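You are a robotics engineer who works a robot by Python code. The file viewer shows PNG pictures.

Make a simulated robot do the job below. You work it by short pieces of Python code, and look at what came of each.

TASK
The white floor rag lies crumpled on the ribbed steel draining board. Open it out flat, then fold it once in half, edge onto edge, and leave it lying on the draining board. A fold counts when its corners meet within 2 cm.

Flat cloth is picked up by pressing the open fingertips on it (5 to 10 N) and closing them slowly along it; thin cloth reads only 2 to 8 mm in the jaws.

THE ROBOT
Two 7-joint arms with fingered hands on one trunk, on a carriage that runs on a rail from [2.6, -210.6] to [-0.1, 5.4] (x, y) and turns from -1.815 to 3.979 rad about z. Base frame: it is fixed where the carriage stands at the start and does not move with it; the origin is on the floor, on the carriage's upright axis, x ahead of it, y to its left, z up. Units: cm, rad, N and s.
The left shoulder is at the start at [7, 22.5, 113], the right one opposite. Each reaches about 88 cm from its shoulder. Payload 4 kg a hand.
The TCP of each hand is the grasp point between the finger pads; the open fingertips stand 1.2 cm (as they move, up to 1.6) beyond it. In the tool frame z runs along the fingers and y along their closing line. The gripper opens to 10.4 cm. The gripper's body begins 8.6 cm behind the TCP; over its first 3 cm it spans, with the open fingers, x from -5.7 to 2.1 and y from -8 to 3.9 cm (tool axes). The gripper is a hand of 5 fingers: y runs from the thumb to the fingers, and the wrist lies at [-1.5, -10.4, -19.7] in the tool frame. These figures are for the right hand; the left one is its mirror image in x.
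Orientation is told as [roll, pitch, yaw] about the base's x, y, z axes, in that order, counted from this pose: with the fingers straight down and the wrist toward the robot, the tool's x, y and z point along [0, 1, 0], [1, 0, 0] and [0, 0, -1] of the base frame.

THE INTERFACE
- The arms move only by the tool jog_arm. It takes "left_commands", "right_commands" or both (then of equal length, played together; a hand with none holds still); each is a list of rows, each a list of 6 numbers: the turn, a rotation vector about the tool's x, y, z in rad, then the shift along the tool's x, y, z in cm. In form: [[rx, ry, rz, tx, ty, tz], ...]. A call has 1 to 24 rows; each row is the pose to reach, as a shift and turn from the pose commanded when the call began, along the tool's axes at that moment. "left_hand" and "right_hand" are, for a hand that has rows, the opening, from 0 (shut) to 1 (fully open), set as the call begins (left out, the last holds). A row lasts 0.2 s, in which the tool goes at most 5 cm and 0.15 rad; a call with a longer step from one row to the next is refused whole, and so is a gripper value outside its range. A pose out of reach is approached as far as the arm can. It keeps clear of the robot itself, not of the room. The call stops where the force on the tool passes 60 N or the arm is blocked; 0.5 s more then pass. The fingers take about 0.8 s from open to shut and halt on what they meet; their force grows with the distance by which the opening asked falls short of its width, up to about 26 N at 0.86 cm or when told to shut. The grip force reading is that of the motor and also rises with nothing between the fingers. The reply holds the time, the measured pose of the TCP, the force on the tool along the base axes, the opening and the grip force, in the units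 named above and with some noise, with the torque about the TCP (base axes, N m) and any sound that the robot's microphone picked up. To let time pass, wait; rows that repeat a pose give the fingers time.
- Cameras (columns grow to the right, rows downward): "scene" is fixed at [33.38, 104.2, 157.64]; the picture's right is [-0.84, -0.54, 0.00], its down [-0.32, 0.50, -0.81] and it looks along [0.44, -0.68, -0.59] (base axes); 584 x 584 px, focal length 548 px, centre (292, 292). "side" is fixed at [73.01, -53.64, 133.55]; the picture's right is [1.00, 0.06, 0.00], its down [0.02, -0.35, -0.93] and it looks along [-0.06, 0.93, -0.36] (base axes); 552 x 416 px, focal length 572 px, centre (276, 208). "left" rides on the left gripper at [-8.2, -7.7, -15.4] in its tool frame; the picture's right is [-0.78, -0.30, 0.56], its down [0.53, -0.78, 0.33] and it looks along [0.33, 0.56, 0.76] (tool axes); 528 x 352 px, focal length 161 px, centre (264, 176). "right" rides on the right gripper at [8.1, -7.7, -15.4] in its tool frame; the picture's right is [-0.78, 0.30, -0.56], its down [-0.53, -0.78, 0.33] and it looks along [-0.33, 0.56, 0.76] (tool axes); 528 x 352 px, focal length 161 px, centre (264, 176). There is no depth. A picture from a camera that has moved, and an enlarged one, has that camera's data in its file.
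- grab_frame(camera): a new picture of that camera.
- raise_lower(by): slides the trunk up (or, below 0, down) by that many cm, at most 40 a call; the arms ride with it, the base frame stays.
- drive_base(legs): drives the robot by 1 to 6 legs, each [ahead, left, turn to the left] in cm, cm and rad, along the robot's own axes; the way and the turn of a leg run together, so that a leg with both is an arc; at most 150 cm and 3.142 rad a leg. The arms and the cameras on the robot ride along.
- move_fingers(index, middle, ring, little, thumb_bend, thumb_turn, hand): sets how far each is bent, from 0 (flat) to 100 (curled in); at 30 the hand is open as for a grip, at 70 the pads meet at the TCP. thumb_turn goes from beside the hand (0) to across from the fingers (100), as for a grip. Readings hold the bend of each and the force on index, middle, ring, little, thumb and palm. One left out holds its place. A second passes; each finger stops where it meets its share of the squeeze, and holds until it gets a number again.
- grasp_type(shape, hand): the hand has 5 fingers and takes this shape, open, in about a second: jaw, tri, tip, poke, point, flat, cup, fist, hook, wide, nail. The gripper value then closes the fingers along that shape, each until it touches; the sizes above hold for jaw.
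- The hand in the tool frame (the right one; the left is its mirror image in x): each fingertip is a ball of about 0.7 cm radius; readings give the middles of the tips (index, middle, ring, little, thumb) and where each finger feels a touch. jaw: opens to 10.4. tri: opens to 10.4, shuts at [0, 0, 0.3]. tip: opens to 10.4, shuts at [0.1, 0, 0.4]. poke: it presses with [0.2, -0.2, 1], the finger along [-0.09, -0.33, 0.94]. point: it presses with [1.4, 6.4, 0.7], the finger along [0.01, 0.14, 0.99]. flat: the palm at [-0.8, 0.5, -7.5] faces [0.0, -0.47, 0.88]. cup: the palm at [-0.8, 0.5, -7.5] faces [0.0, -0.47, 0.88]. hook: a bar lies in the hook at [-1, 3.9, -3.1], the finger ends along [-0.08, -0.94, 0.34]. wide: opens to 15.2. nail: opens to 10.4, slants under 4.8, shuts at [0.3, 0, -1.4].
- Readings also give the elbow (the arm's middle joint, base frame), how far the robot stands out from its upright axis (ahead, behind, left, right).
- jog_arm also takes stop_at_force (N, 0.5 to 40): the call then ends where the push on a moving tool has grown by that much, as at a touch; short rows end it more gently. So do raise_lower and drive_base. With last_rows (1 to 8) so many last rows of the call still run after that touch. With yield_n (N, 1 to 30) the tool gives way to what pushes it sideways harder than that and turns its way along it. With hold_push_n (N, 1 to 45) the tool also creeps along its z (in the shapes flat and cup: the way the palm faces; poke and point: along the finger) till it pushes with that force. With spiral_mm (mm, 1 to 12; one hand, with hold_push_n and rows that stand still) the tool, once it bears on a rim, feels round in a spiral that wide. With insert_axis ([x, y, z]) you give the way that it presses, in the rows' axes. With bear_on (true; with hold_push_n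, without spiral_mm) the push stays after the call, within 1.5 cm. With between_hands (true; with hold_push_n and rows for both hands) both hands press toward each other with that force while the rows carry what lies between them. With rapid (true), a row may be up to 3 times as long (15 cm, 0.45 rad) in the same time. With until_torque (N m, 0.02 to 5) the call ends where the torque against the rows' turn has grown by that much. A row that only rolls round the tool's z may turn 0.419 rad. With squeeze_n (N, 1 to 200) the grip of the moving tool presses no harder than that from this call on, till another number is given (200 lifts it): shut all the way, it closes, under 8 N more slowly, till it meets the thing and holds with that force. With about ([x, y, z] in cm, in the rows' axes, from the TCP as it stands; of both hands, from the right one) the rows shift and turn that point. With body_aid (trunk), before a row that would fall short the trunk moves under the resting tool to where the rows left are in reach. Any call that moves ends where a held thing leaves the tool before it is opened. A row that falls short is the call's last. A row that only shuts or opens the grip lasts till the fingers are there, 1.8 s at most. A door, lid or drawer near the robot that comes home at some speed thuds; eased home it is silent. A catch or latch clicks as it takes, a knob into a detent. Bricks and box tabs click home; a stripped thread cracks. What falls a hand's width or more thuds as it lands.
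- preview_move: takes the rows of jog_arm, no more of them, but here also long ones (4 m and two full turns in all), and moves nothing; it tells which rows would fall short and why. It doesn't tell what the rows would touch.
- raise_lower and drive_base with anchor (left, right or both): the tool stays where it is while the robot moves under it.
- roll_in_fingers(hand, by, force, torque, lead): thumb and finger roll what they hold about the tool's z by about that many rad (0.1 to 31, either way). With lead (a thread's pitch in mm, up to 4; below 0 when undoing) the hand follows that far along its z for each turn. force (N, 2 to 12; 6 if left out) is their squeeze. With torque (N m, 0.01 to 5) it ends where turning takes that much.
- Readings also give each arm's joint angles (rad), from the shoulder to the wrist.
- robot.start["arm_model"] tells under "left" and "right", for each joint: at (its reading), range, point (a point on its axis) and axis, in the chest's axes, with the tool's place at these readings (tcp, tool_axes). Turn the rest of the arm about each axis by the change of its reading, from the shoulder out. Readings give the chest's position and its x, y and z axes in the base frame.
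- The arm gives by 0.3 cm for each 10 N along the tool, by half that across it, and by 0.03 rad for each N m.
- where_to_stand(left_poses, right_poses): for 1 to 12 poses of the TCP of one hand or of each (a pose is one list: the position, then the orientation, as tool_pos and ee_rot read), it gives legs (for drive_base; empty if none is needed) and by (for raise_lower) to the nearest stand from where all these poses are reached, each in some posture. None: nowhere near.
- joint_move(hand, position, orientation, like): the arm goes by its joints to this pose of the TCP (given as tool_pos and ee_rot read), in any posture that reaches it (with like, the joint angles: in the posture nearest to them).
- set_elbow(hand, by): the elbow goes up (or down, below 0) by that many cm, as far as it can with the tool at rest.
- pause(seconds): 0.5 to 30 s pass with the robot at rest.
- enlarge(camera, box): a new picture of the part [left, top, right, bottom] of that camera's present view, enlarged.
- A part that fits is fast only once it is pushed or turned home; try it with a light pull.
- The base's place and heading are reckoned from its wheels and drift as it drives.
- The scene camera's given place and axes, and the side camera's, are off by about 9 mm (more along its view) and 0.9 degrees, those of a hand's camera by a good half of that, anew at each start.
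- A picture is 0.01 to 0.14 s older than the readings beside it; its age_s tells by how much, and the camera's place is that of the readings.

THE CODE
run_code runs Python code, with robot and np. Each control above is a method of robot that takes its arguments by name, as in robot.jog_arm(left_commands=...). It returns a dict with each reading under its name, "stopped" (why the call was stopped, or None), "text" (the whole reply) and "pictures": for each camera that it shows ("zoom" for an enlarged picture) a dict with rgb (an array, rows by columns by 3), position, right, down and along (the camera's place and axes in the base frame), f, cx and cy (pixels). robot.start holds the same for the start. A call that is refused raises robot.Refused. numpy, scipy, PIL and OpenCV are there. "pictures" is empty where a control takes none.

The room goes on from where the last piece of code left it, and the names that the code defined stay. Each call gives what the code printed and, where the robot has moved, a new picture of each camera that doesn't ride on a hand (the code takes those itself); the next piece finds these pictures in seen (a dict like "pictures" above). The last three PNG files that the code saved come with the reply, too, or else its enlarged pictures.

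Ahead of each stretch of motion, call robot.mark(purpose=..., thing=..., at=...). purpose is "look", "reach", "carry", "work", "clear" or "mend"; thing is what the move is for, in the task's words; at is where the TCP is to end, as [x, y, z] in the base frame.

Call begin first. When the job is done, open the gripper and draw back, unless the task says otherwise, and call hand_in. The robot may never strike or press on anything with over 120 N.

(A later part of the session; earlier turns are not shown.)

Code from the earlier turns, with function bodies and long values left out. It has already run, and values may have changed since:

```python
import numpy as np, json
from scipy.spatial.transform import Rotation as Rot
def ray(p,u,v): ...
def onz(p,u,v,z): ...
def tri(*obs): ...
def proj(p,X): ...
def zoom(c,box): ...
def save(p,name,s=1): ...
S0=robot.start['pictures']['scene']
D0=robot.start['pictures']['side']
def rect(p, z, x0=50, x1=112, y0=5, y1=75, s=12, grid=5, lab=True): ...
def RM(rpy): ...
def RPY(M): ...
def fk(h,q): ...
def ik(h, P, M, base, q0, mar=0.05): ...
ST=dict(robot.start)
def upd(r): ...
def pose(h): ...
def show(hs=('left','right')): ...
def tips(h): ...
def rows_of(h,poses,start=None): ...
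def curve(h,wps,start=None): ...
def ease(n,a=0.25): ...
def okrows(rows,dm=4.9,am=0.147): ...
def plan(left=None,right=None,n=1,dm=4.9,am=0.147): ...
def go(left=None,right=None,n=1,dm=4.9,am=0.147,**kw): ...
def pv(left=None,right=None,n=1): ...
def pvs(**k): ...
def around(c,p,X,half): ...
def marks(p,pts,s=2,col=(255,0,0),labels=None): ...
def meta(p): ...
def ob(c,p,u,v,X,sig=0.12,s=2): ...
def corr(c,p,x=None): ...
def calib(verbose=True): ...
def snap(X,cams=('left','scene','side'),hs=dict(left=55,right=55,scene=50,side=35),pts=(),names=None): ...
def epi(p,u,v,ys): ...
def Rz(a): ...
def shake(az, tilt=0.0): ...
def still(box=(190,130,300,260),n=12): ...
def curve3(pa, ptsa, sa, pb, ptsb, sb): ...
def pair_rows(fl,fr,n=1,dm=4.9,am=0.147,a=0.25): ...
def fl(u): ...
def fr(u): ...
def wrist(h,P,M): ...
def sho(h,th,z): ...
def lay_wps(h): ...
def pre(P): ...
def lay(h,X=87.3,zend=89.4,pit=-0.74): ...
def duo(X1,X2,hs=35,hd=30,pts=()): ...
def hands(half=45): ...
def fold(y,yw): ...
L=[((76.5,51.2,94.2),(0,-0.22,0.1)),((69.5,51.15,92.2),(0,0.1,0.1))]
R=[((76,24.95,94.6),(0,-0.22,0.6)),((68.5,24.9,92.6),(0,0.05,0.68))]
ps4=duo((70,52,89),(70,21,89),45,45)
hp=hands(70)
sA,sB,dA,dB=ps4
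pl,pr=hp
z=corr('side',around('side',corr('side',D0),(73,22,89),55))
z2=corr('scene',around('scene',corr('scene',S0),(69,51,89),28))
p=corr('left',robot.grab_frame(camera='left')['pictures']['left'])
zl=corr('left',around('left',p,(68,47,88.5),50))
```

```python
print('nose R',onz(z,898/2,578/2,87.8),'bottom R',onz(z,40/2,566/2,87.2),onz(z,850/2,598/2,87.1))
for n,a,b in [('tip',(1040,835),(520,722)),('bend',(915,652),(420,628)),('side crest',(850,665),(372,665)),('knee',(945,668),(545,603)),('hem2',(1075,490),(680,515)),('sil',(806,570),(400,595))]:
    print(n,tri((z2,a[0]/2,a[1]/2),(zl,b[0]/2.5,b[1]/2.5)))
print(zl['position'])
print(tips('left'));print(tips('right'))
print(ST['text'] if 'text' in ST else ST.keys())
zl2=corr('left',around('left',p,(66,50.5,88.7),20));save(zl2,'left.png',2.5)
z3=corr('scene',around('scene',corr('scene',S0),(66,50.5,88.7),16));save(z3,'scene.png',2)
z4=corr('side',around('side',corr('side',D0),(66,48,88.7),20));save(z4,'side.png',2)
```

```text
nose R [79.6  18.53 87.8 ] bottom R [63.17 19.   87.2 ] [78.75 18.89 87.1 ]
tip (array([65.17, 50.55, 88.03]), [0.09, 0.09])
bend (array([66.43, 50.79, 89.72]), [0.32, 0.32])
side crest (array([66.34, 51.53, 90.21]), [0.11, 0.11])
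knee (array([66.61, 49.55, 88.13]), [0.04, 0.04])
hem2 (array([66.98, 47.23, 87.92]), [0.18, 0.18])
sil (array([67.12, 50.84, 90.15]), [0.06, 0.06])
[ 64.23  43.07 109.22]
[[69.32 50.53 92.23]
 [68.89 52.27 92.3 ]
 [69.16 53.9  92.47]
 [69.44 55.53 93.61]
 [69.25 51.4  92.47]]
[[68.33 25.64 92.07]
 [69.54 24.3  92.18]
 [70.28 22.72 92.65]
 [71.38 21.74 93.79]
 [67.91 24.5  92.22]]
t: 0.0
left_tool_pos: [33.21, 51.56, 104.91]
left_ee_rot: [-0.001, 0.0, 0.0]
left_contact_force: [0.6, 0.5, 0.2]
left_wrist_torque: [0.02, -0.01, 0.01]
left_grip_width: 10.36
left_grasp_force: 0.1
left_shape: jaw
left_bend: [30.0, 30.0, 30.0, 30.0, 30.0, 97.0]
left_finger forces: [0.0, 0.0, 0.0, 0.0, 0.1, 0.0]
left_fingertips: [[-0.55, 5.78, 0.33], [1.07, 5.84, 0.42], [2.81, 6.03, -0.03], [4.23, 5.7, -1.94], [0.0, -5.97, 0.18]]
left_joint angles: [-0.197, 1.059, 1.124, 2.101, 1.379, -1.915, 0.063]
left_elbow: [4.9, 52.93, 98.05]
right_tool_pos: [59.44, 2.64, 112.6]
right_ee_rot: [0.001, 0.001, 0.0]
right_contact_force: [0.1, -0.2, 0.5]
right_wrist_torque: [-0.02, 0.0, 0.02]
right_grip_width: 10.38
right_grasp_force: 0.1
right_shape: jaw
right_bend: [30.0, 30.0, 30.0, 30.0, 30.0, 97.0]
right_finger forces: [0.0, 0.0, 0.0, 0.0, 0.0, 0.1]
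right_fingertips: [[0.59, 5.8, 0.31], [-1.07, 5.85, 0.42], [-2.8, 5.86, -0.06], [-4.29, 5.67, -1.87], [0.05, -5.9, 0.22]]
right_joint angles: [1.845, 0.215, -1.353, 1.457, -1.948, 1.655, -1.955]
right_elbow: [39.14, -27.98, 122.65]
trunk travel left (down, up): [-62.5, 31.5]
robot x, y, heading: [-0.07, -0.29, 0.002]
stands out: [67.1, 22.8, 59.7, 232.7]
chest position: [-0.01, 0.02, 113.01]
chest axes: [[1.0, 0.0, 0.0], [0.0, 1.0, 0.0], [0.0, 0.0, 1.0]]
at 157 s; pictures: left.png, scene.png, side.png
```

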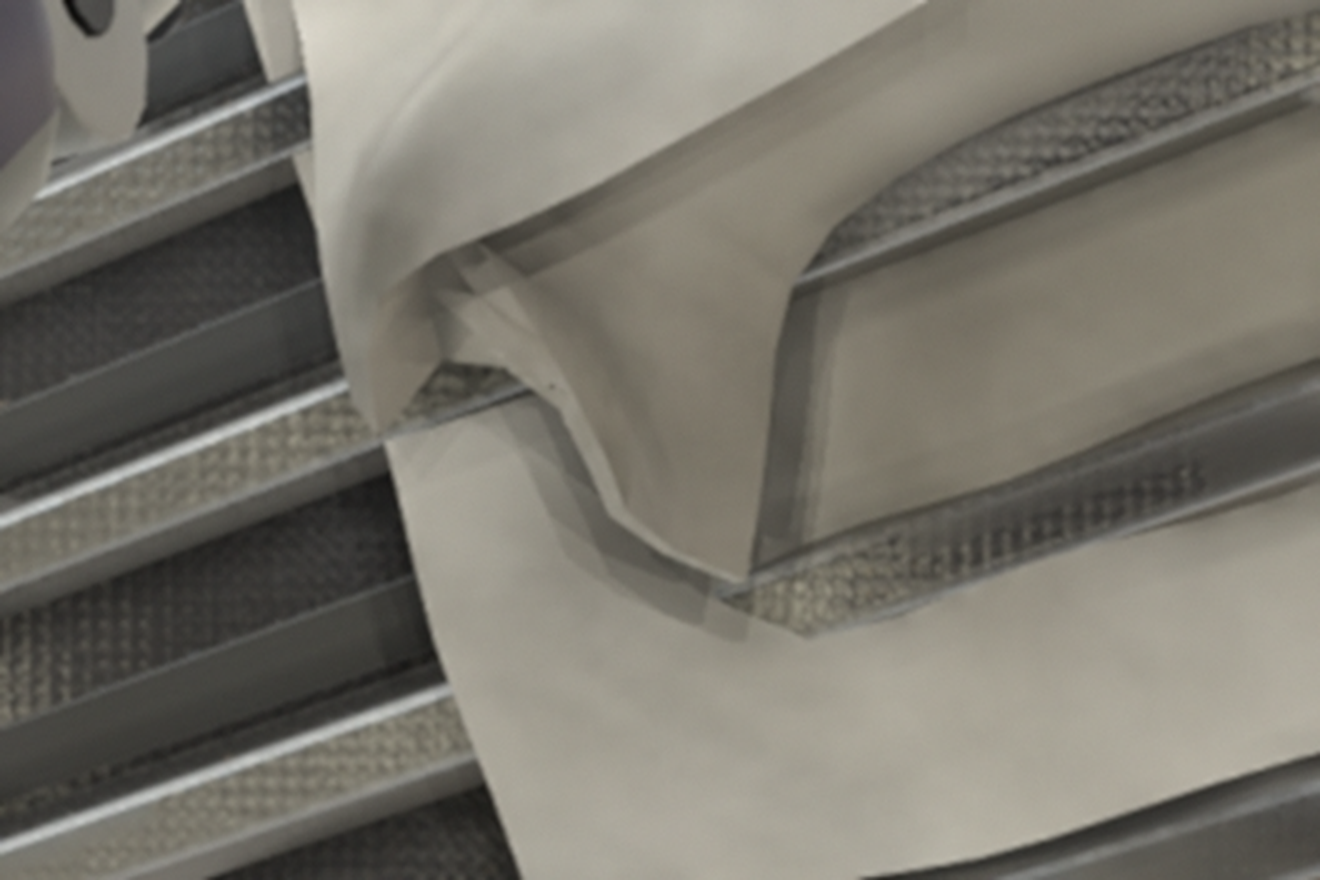

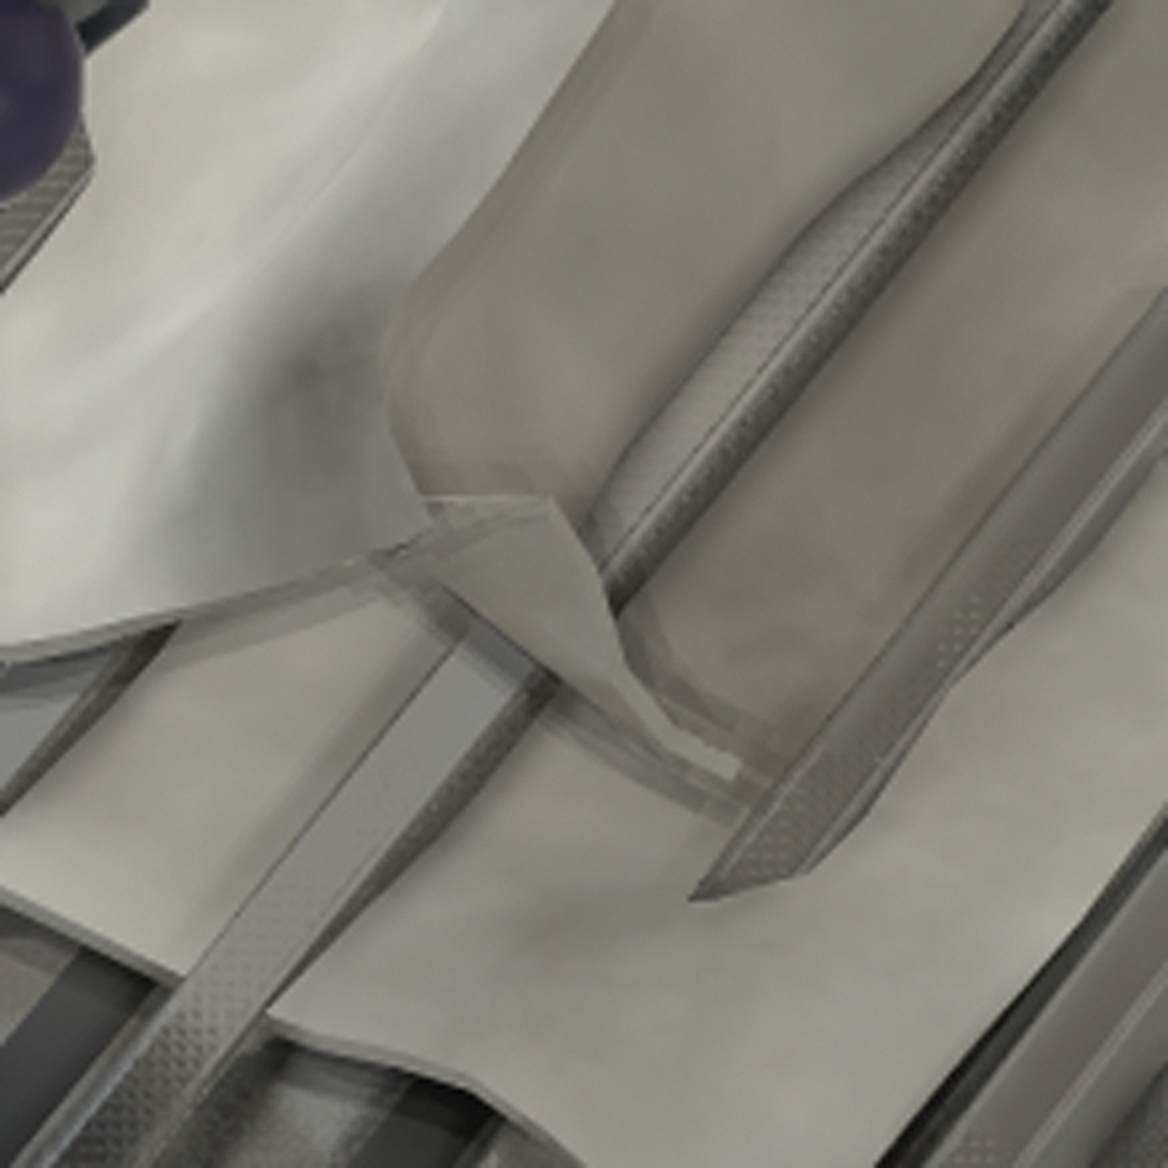

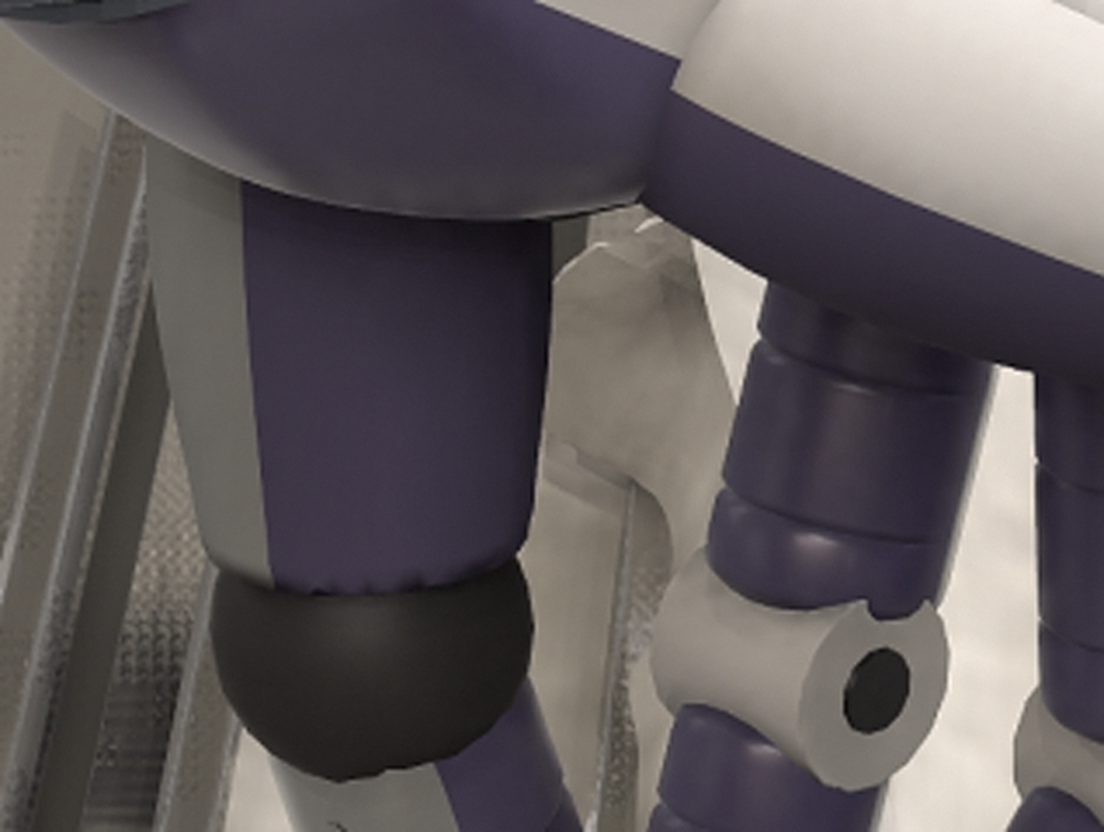

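```python
def cross(pa,ua,pb,poly):
    best=None
    for (a,b) in zip(poly[:-1],poly[1:]):
        for t in np.linspace(0,1,40):
            q=np.array(a)*(1-t)+np.array(b)*t
            X,e=tri((pa,*ua),(pb,*q))
            if best is None or e[0]<best[1]: best=(X,e[0],q)
    return best
polyS=[np.array(q)/2 for q in [(740,772),(675,735),(625,665),(553,498),(425,497)]]
for q in [(748,585),(618,518),(555,390),(480,245)]:
    print(q,cross(zl2,(q[0]/2.5,q[1]/2.5),z3,polyS))
print('tip3',tri((zl2,748/2.5,585/2.5),(z3,740/2,772/2),(z4,545/2,440/2)))
print('knee',tri((zl2,795/2.5,285/2.5),(z4,635/2,483/2)))
print('top',tri((zl2,555/2.5,390/2.5),(z3,553/2,498/2),(z4,600/2,245/2)))
print('side crest',tri((zl2,385/2.5,440/2.5),(z4,650/2,222/2)))
def Mtilt(yaw,tx,ty=0):
    # fingers lean toward +x by tx, toward +y by ty
    return Rot.from_rotvec([ty,-tx,0]).as_matrix()@RM((0,0,yaw))
for yaw in (0.9,1.1,1.3,1.5,-1.2,-1.5,-1.8):
  for tx,ty in ((0,0),(0.3,0),(0.5,0),(0.3,0.3),(0.3,-0.3)):
    try: print(yaw,tx,ty,pvs(left=[((65.5,50.7,93),Mtilt(yaw,tx,ty)),((65.5,50.7,88.9),None)]))
    except Exception as e: print(yaw,tx,ty,e)
print([(j['range']) for j in robot.start['arm_model']['left']['joints']] if 'joints' in robot.start['arm_model']['left'] else robot.start['arm_model']['left'])
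```

```text
(748, 585) (array([65.19, 50.58, 88.15]), 0.0, array([358.33, 379.36]))
(618, 518) (array([65.7 , 50.84, 89.1 ]), 0.0, array([303.27, 311.09]))
(555, 390) (array([66.4 , 50.77, 89.54]), 0.0, array([248.6 , 248.78]))
(480, 245) (array([67.05, 50.87, 89.41]), 0.26, array([212.5, 248.5]))
tip3 (array([65.39, 50.48, 87.65]), [0.32, 0.27, 0.37])
knee (array([66.66, 49.94, 87.29]), [0.07, 0.07])
top (array([66.27, 50.66, 89.48]), [0.18, 0.12, 0.09])
side crest (array([66.57, 52.09, 89.04]), [0.04, 0.04])
0.9 0 0 (8, 'every row is in reach')
0.9 0.3 0 (9, 'every row is in reach')
0.9 0.5 0 (10, 'every row is in reach')
0.9 0.3 0.3 (9, 'every row is in reach')
0.9 0.3 -0.3 (9, 'every row is in reach')
1.1 0 0 (10, 'every row is in reach')
1.1 0.3 0 (10, 'every row is in reach')
1.1 0.5 0 (11, 'every row is in reach')
1.1 0.3 0.3 (11, 'every row is in reach')
1.1 0.3 -0.3 (11, 'every row is in reach')
1.3 0 0 (12, 'every row is in reach')
1.3 0.3 0 (12, 'every row is in reach')
1.3 0.5 0 (12, 'every row is in reach')
1.3 0.3 0.3 (12, 'every row is in reach')
1.3 0.3 -0.3 (12, 'every row is in reach')
1.5 0 0 (13, 'every row is in reach')
1.5 0.3 0 (14, 'every row is in reach')
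1.5 0.5 0 (14, 'every row is in reach')
1.5 0.3 0.3 (14, 'every row is in reach')
1.5 0.3 -0.3 (14, 'every row is in reach')
-1.2 0 0 (12, 'left hand would fall short: row 10, 11, 12 (row 10: the arm is stretched; short by 0.1 cm and 0.157 rad; no clear posture reaches the last pose from here; it does with th')
-1.2 0.3 0 (13, 'every row is in reach')
-1.2 0.5 0 (13, 'every row is in reach')
-1.2 0.3 0.3 (13, 'every row is in reach')
-1.2 0.3 -0.3 (13, 'every row is in reach')
-1.5 0 0 (15, 'left hand would fall short: row 10, 11, 12, 13, 14, 15 (row 10: the arm is stretched; short by 0.2 cm and 0.175 rad; no clear posture reaches the last pose from here; it ')
-1.5 0.3 0 (15, 'every row is in reach')
-1.5 0.5 0 (16, 'every row is in reach')
-1.5 0.3 0.3 (15, 'every row is in reach')
-1.5 0.3 -0.3 (15, 'left hand would fall short: row 12, 13, 14, 15 (row 12: joint 4 at its end (1 is at the shoulder); short by 0.2 cm and 0.105 rad; no clear posture reaches the last pose f')
-1.8 0 0 (17, 'left hand would fall short: row 9, 10, 11, 12, 13, 14, 15, 16, 17 (row 9: joint 4 at its end (1 is at the shoulder); short by 0.1 cm and 0.105 rad; no clear posture reach')
-1.8 0.3 0 (18, 'left hand would fall short: row 14, 15, 16, 17, 18 (row 14: the arm is stretched; short by 0.1 cm and 0.07 rad; no clear posture reaches the last pose from here; it does ')
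-1.8 0.5 0 (18, 'every row is in reach')
-1.8 0.3 0.3 (18, 'every row is in reach')
-1.8 0.3 -0.3 (18, 'left hand would fall short: row 13, 14, 15, 16, 17, 18 (row 13: joint 4 at its end (1 is at the shoulder); short by 0.1 cm and 0.14 rad; no clear posture reaches the last')
{'at': [-0.19775, 1.05924, 1.12469, 2.10085, 1.37898, -1.91532, 0.06353], 'range': [[-1.15192, 2.96706], [-0.40143, 2.56563], [-2.56563, 2.56563], [0.03491, 2.51327], [-2.86234, 2.86234], [-2.00713, 2.00713], [-3.00197, 3.00197]], 'point': [[7.0, 15.5, 0.0], [7.0, 22.5, 0.0], [6.02, 31.39, -4.9], [4.88, 53.03, -14.95], [10.9, 54.37, -6.53], [22.81, 53.07, 11.64], [26.11, 53.07, 7.24]], 'axis': [[0.0, -1.0, 0.0], [0.9805, 0.0, -0.1964], [0.0962, -0.872, 0.4801], [0.8106, -0.2113, -0.5461], [-0.547, 0.0598, -0.835], [-0.0508, -0.998, -0.0383], [-0.6018, 0.0, 0.7986]], 'slides': [False, False, False, False, False, False, False], 'tcp': [33.25, 51.57, -8.09], 'tool_axes': [[0.0, 1.0, 0.0], [1.0, 0.0, 0.0], [0.0, 0.0, -1.0]]}
at 157 s; pictures: scene, side
```

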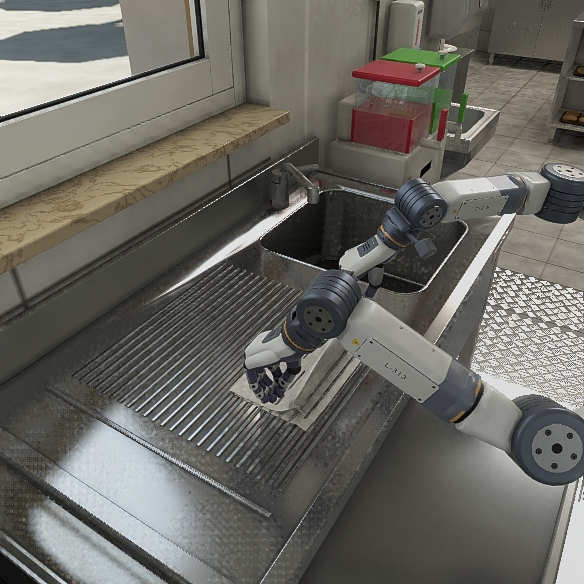

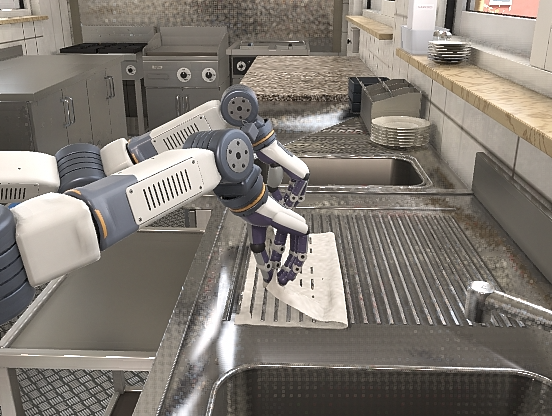

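```python
robot.mark(purpose='mend',thing='white floor rag',at=[65.8,50.4,88.8])
r=upd(robot.grasp_type(shape='tip',hand='left'))
show()
print(r['left_fingertips'],r['left_bend'])
print(tips('left'))
```

```text
t 158.2 stopped None base [0.04, 5.54, 0.139] chest [-0.02, 5.26, 106.05]
left [69.54, 51.15, 92.47] [-0.005, 0.1, 0.1] F [-0.1, 0.1, -0.9] w 9.65 gf 0.1 ff [0.1, 0.0, 0.0, 0.0, 0.0, 0.0] q [1.33, 0.461, -0.506, 0.822, 0.693, -1.482, -0.021] el [31.68, 46.96, 100.26]
right [68.5, 24.94, 92.62] [-0.007, 0.043, 0.677] F [0.2, 0.6, -0.5] w 0.01 gf 7.8 ff [0.1, 0.1, 0.0, 0.0, 0.1, 0.1] q [1.669, -0.042, -1.518, 0.812, -1.738, 1.105, -2.784] el [42.88, -7.7, 109.6]
[[-0.09, 5.57, 0.4], [0.89, -0.47, -4.28], [2.51, -0.79, -5.33], [3.57, -0.99, -5.9], [0.09, -5.3, 0.32]] [32.0, 90.0, 94.0, 94.0, 32.0, 100.0]
[[75.02 51.61 91.52]
 [69.41 52.05 96.77]
 [69.03 53.65 97.84]
 [68.78 54.69 98.42]
 [64.25 50.71 92.68]]
at 158 s; pictures: scene, side
```

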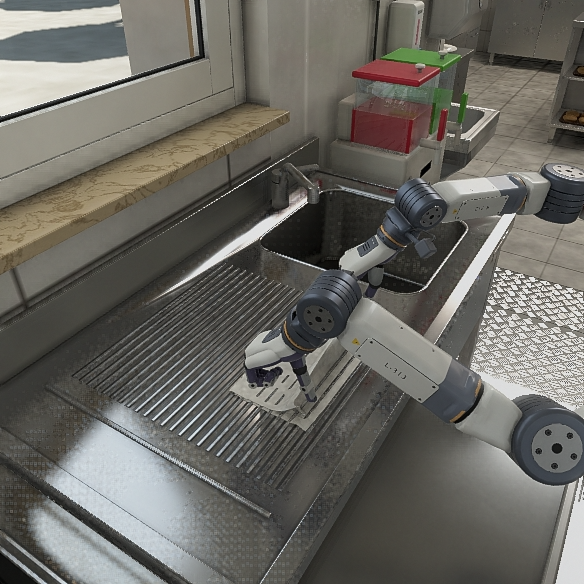

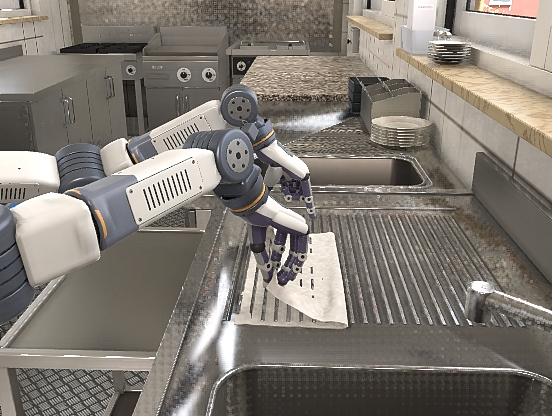

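```python
oF=(-0.35,0,1.35);MF=RM(oF);GF=np.array([65.8,50.42,88.9])
pre=GF-3.4*MF[:,2]
L=[((67,50.8,93.6),(-0.15,0.03,0.7)),(pre,oF)]
print(pre,pvs(left=L,n=12),pvs(left=L+[(GF,None),((63.2,52,90),None),((63,52,88.9),None)],n=12))
r=go(left=L,n=12,left_hand=0.33,squeeze_n=6)
show();print(r['left_fingertips']);print(tips('left'))
ps=snap((65.9,50.4,89.5),('left','scene','side'),dict(left=35,scene=25,side=25))
```

```text
[64.66 50.68 92.09] (12, 'every row is in reach') (13, 'every row is in reach')
t 163.4 stopped None base [0.04, 5.54, 0.139] chest [0.08, 5.36, 106.05]
left [64.47, 50.69, 91.96] [-0.345, -0.003, 1.347] F [-0.1, 0.8, -0.2] w 3.54 gf 0.1 ff [0.0, 0.1, 0.1, 0.1, 0.0, 0.1] q [1.023, 0.48, -0.426, 1.431, 0.122, -1.822, 1.395] el [28.5, 47.09, 91.8]
right [68.51, 24.92, 92.61] [-0.006, 0.044, 0.677] F [0.8, -0.8, -0.6] w 0.01 gf 7.8 ff [0.0, 0.1, 0.0, 0.0, 0.0, 0.0] q [1.669, -0.042, -1.52, 0.813, -1.738, 1.105, -2.784] el [42.66, -8.04, 109.23]
[[-0.06, 2.4, 0.35], [0.96, -0.41, -4.65], [2.47, -0.82, -5.53], [3.55, -0.89, -6.12], [0.0, -2.44, 0.36]]
[[65.17 52.99 91.66]
 [61.96 50.83 96.01]
 [60.2  50.81 96.33]
 [58.99 51.01 96.52]
 [64.05 48.28 91.61]]
at 163 s; pictures: scene, side, left.png, scene.png, side.png
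```

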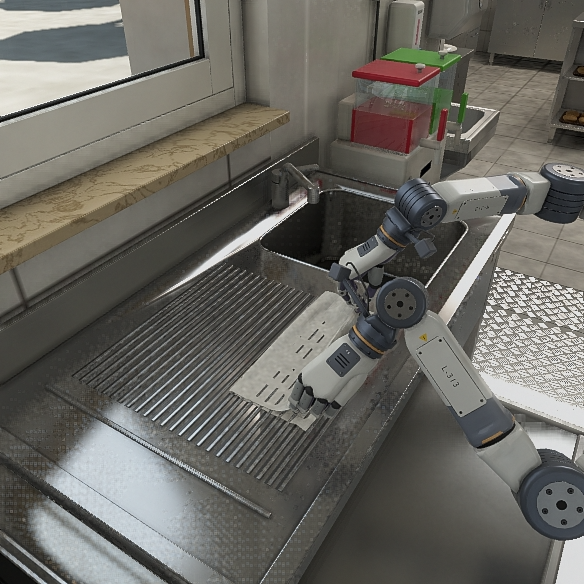

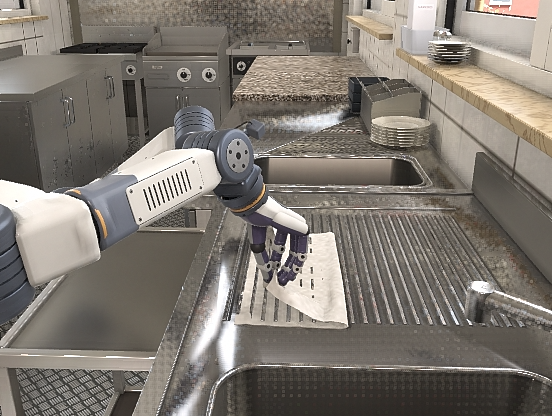

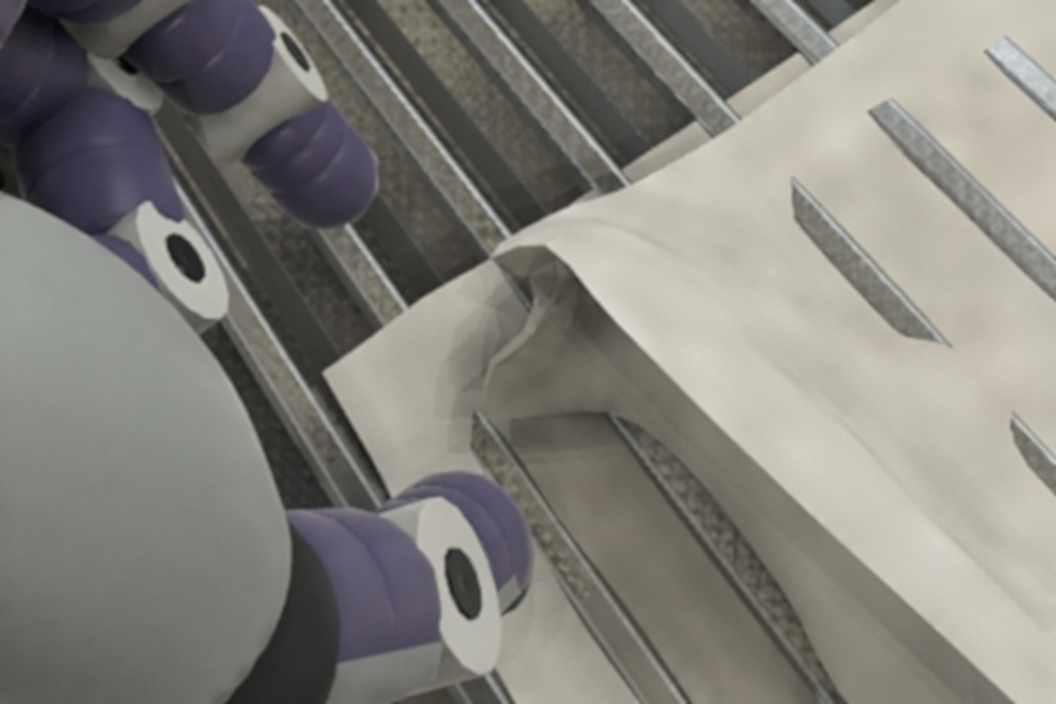

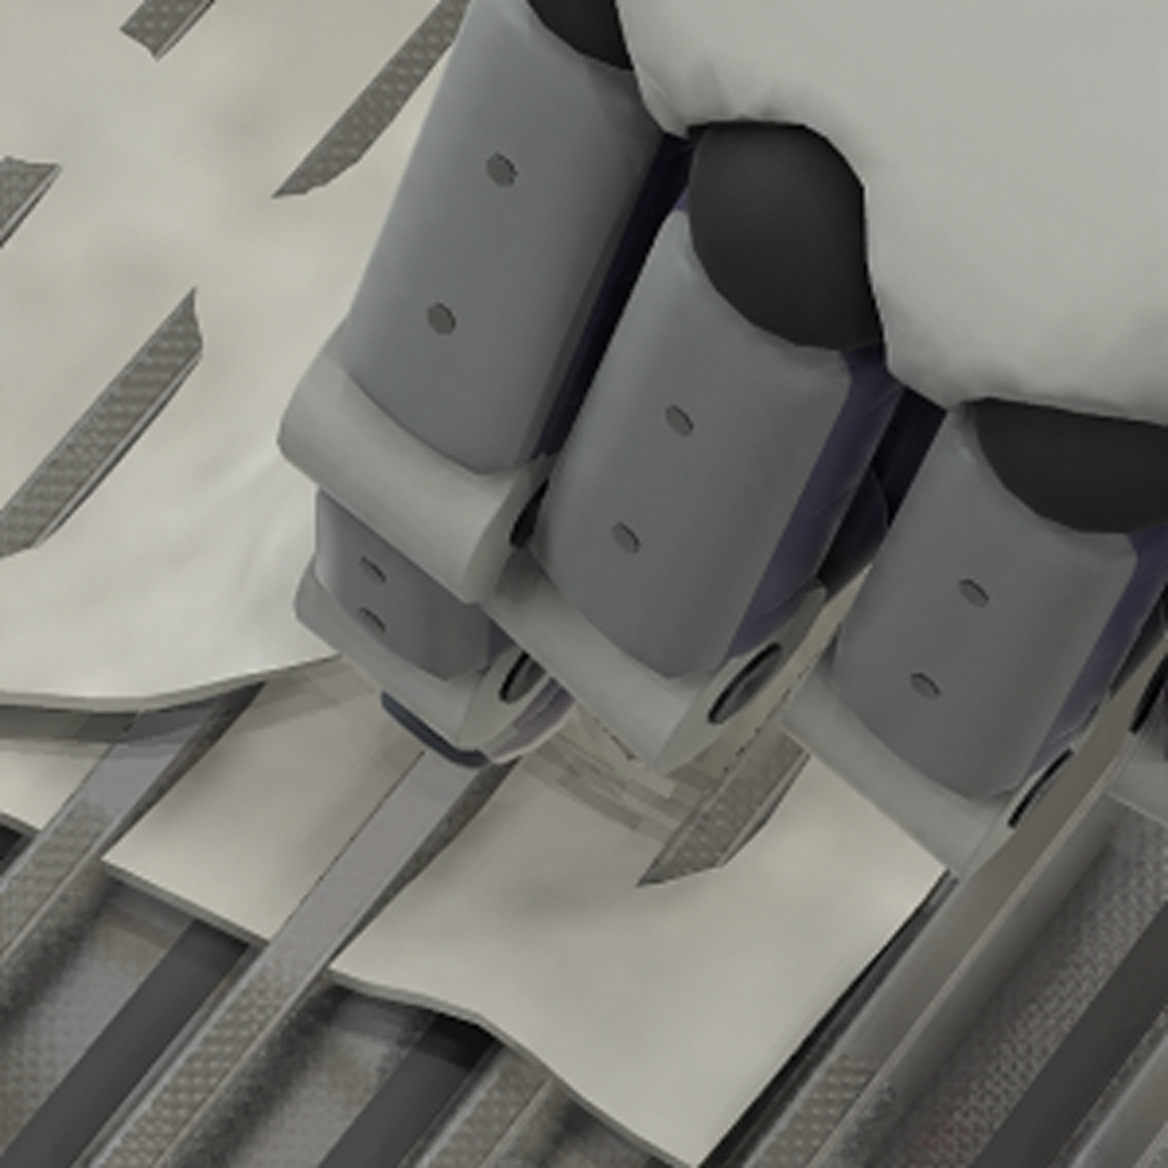

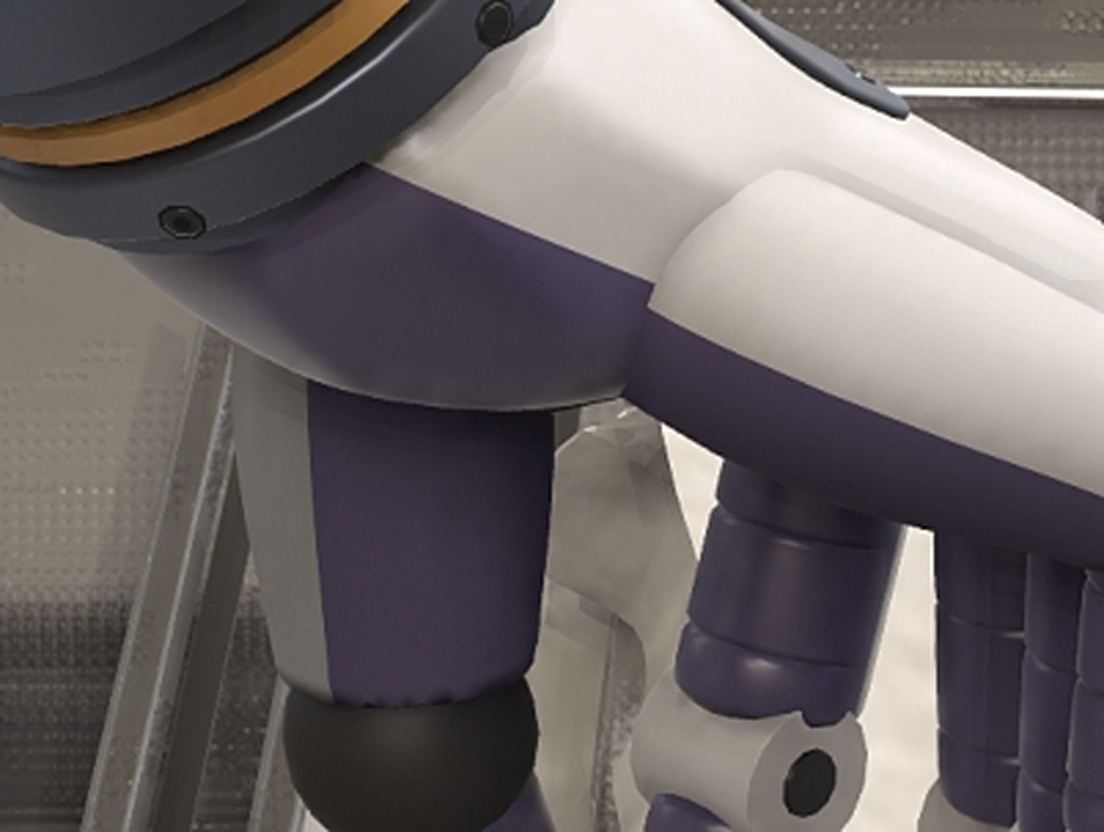

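```python
l=ps['left']
print('free L',onz(l,324/2,371/2,87.3), tri((l,324/2,371/2),(ps['scene'],700/2,1168/2)))
print('tip',tri((l,480/2,412/2),(zl2,748/2.5,585/2.5),(z3,740/2,772/2)))
print('p1',tri((l,492/2,364/2),(zl2,618/2.5,518/2.5),(z3,607/2,622/2)))
print('p2',tri((l,533/2,322/2),(zl2,555/2.5,390/2.5),(z3,553/2,498/2)))
print('knee',tri((l,607/2,413/2),(zl2,795/2.5,285/2.5),(ps['side'],616/2,615/2)))
print('sidecrest',tri((l,493/2,257/2),(zl2,385/2.5,440/2.5),(z3,385/2,555/2)))
c=GF+0.37*MF[:,2]
pts=[c,c+2.4*MF[:,1],c-2.4*MF[:,1],c+0.8*MF[:,1],c-0.8*MF[:,1]]+[t for t in tips('left')[[0,4]]]
save(marks(l,pts),'left.png')
save(marks(z3,pts),'scene.png')
save(marks(ps['side'],pts),'side.png')
```

```text
free L [63.43 52.8  87.3 ] (array([63.46, 52.77, 87.39]), [0.03, 0.03])
tip (array([65.07, 50.59, 88.14]), [0.1, 0.12, 0.03])
p1 (array([65.61, 50.8 , 89.08]), [0.18, 0.09, 0.09])
p2 (array([66.23, 50.69, 89.62]), [0.06, 0.16, 0.11])
knee (array([66.59, 49.89, 87.33]), [0.13, 0.14, 0.01])
sidecrest (array([66.38, 51.67, 89.92]), [0.15, 0.05, 0.1])
at 163 s; pictures: left.png, scene.png, side.png
```

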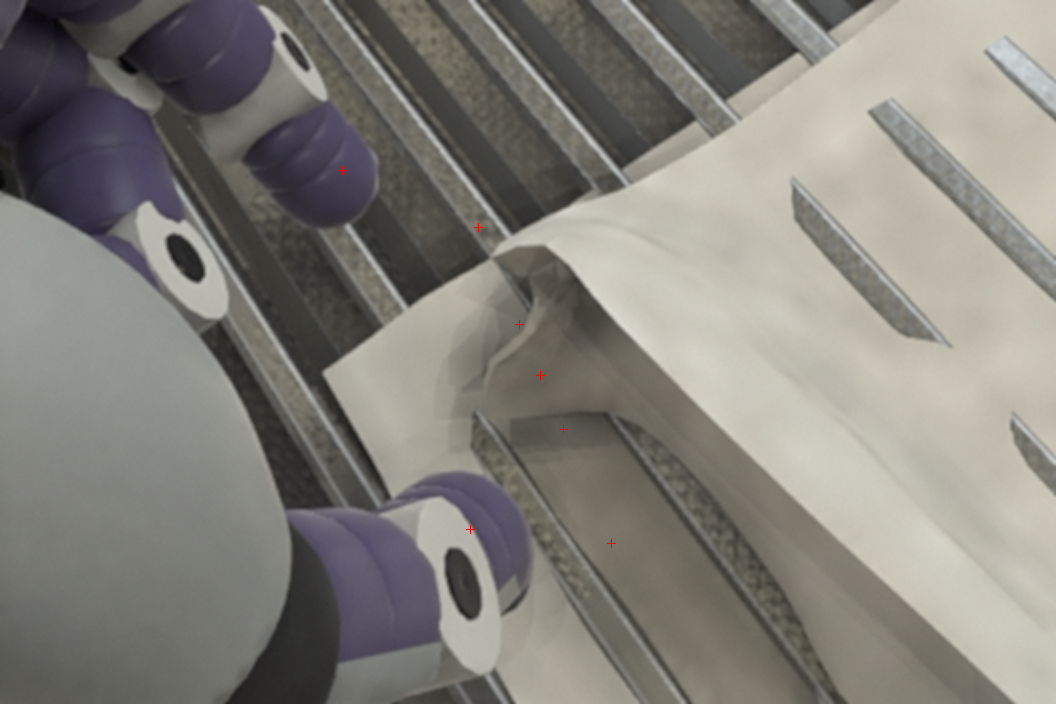

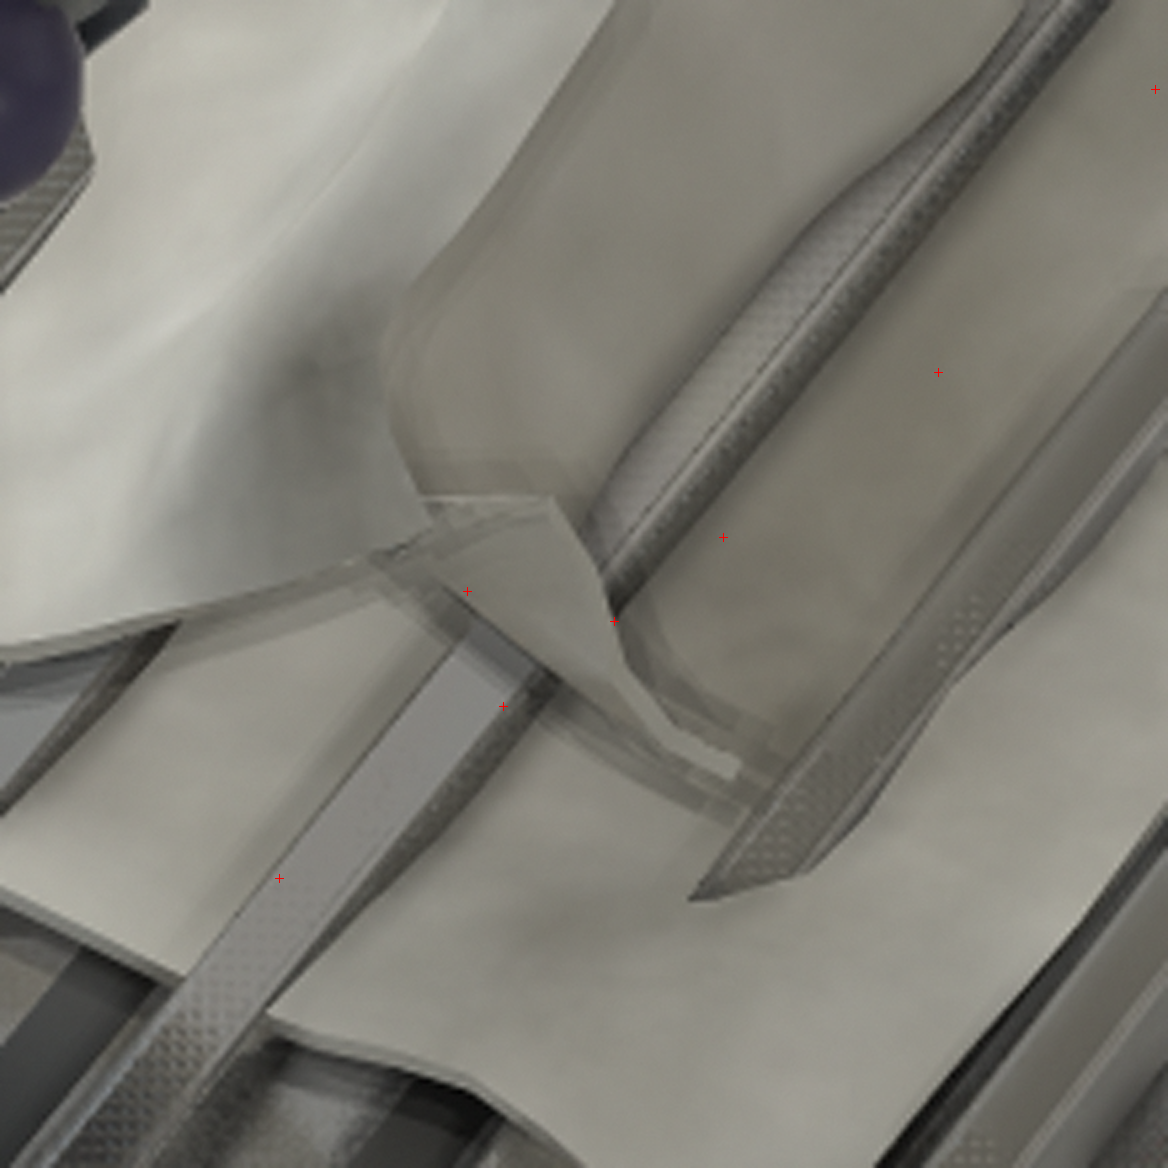

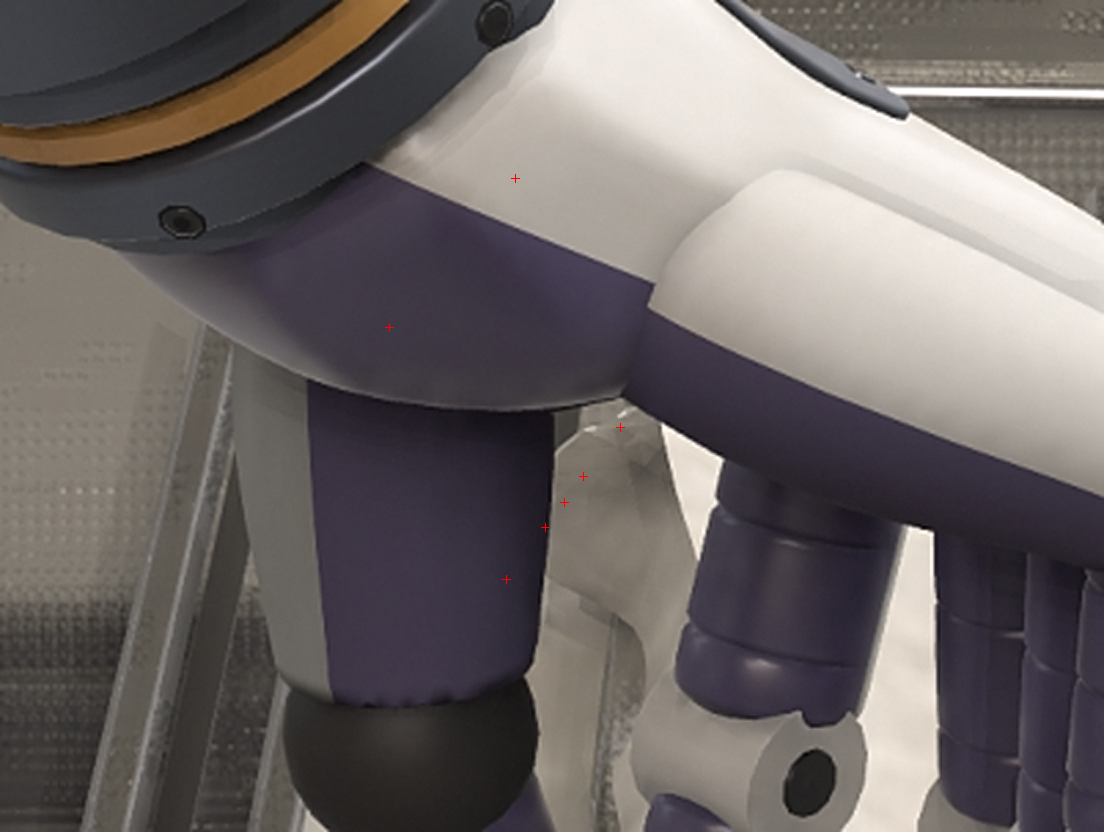

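```python
r=upd(robot.set_elbow(hand='left',by=4));show(['left'])
GF=np.array([65.95,50.45,88.85])
r=go(left=[(GF,oF)],n=4)
show(['left']);print(tips('left')[[0,4]])
ps=snap((65.9,50.4,88.8),('left',),dict(left=35,scene=25,side=25))
```

```text
t 164.3 stopped None base [0.04, 5.54, 0.139] chest [-0.02, 5.37, 106.27]
left [64.46, 50.71, 91.95] [-0.346, -0.006, 1.345] F [0.5, -0.3, 0.4] w 3.54 gf 0.1 ff [0.0, 0.1, 0.1, 0.0, 0.1, 0.1] q [1.124, 0.623, -0.688, 1.431, 0.356, -1.777, 1.574] el [27.16, 50.96, 95.61]
t 165.8 stopped None base [0.04, 5.54, 0.139] chest [-0.0, 5.37, 106.26]
left [65.95, 50.44, 88.83] [-0.35, 0.003, 1.353] F [0.5, -0.2, 0.0] w 3.54 gf 0.0 ff [0.1, 0.0, 0.0, 0.0, 0.1, 0.0] q [1.101, 0.599, -0.719, 1.367, 0.344, -1.702, 1.611] el [27.34, 49.98, 94.66]
[[66.64 52.74 88.51]
 [65.54 48.03 88.5 ]]
at 166 s; pictures: scene, side, left.png
```

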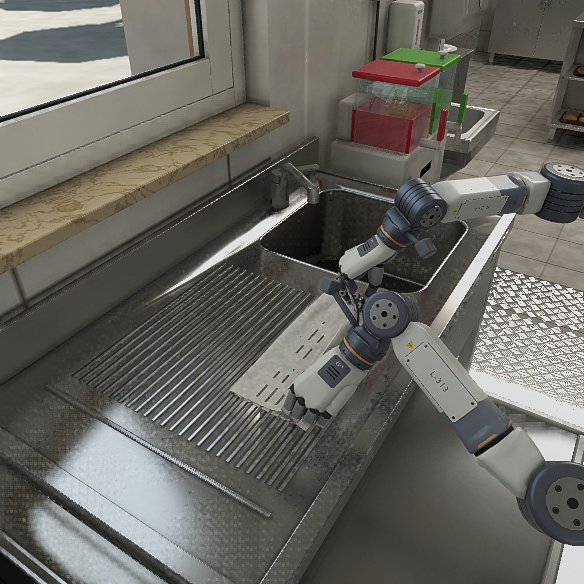

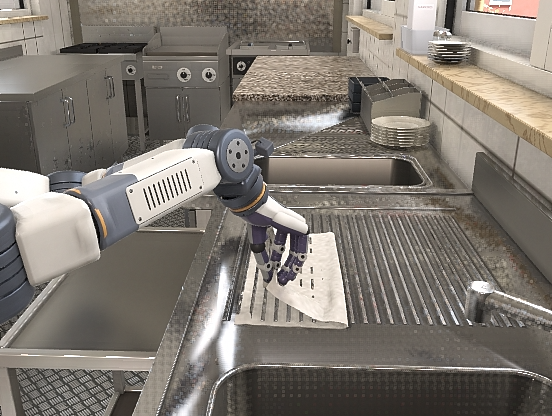

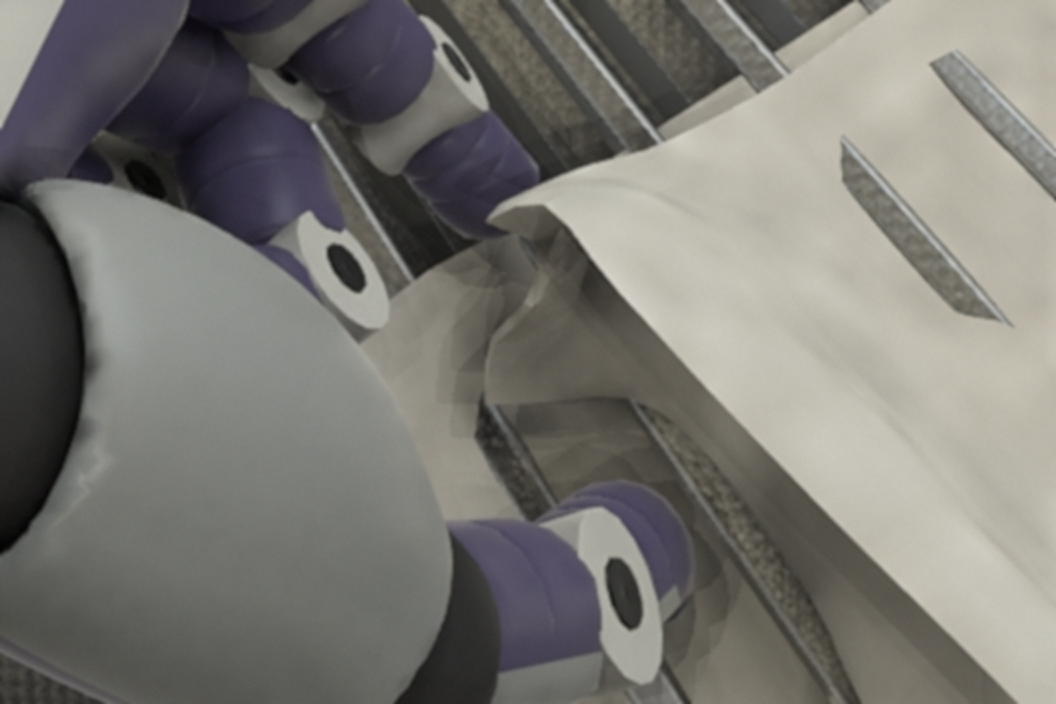

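```python
r=upd(robot.jog_arm(left_commands=[[0]*6]*3,left_hand=0,squeeze_n=6))
show(['left']);print(r['left_fingertips'])
ps=snap((65.9,50.4,88.8),('left','scene'),dict(left=35,scene=25,side=25))
```

```text
t 168.1 stopped None base [0.04, 5.54, 0.139] chest [0.01, 5.37, 106.26]
left [65.94, 50.46, 88.87] [-0.35, 0.003, 1.353] F [0.1, 0.1, 0.1] w 0.01 gf 6.1 ff [0.0, 0.0, 0.1, 0.1, 0.0, 0.1] q [1.101, 0.599, -0.719, 1.367, 0.344, -1.702, 1.611] el [27.29, 50.24, 94.6]
[[-0.23, 0.55, 0.52], [0.9, -0.44, -4.99], [2.52, -0.74, -5.81], [3.61, -0.78, -6.4], [0.08, -0.64, 0.45]]
at 168 s; pictures: scene, side, left.png, scene.png
```

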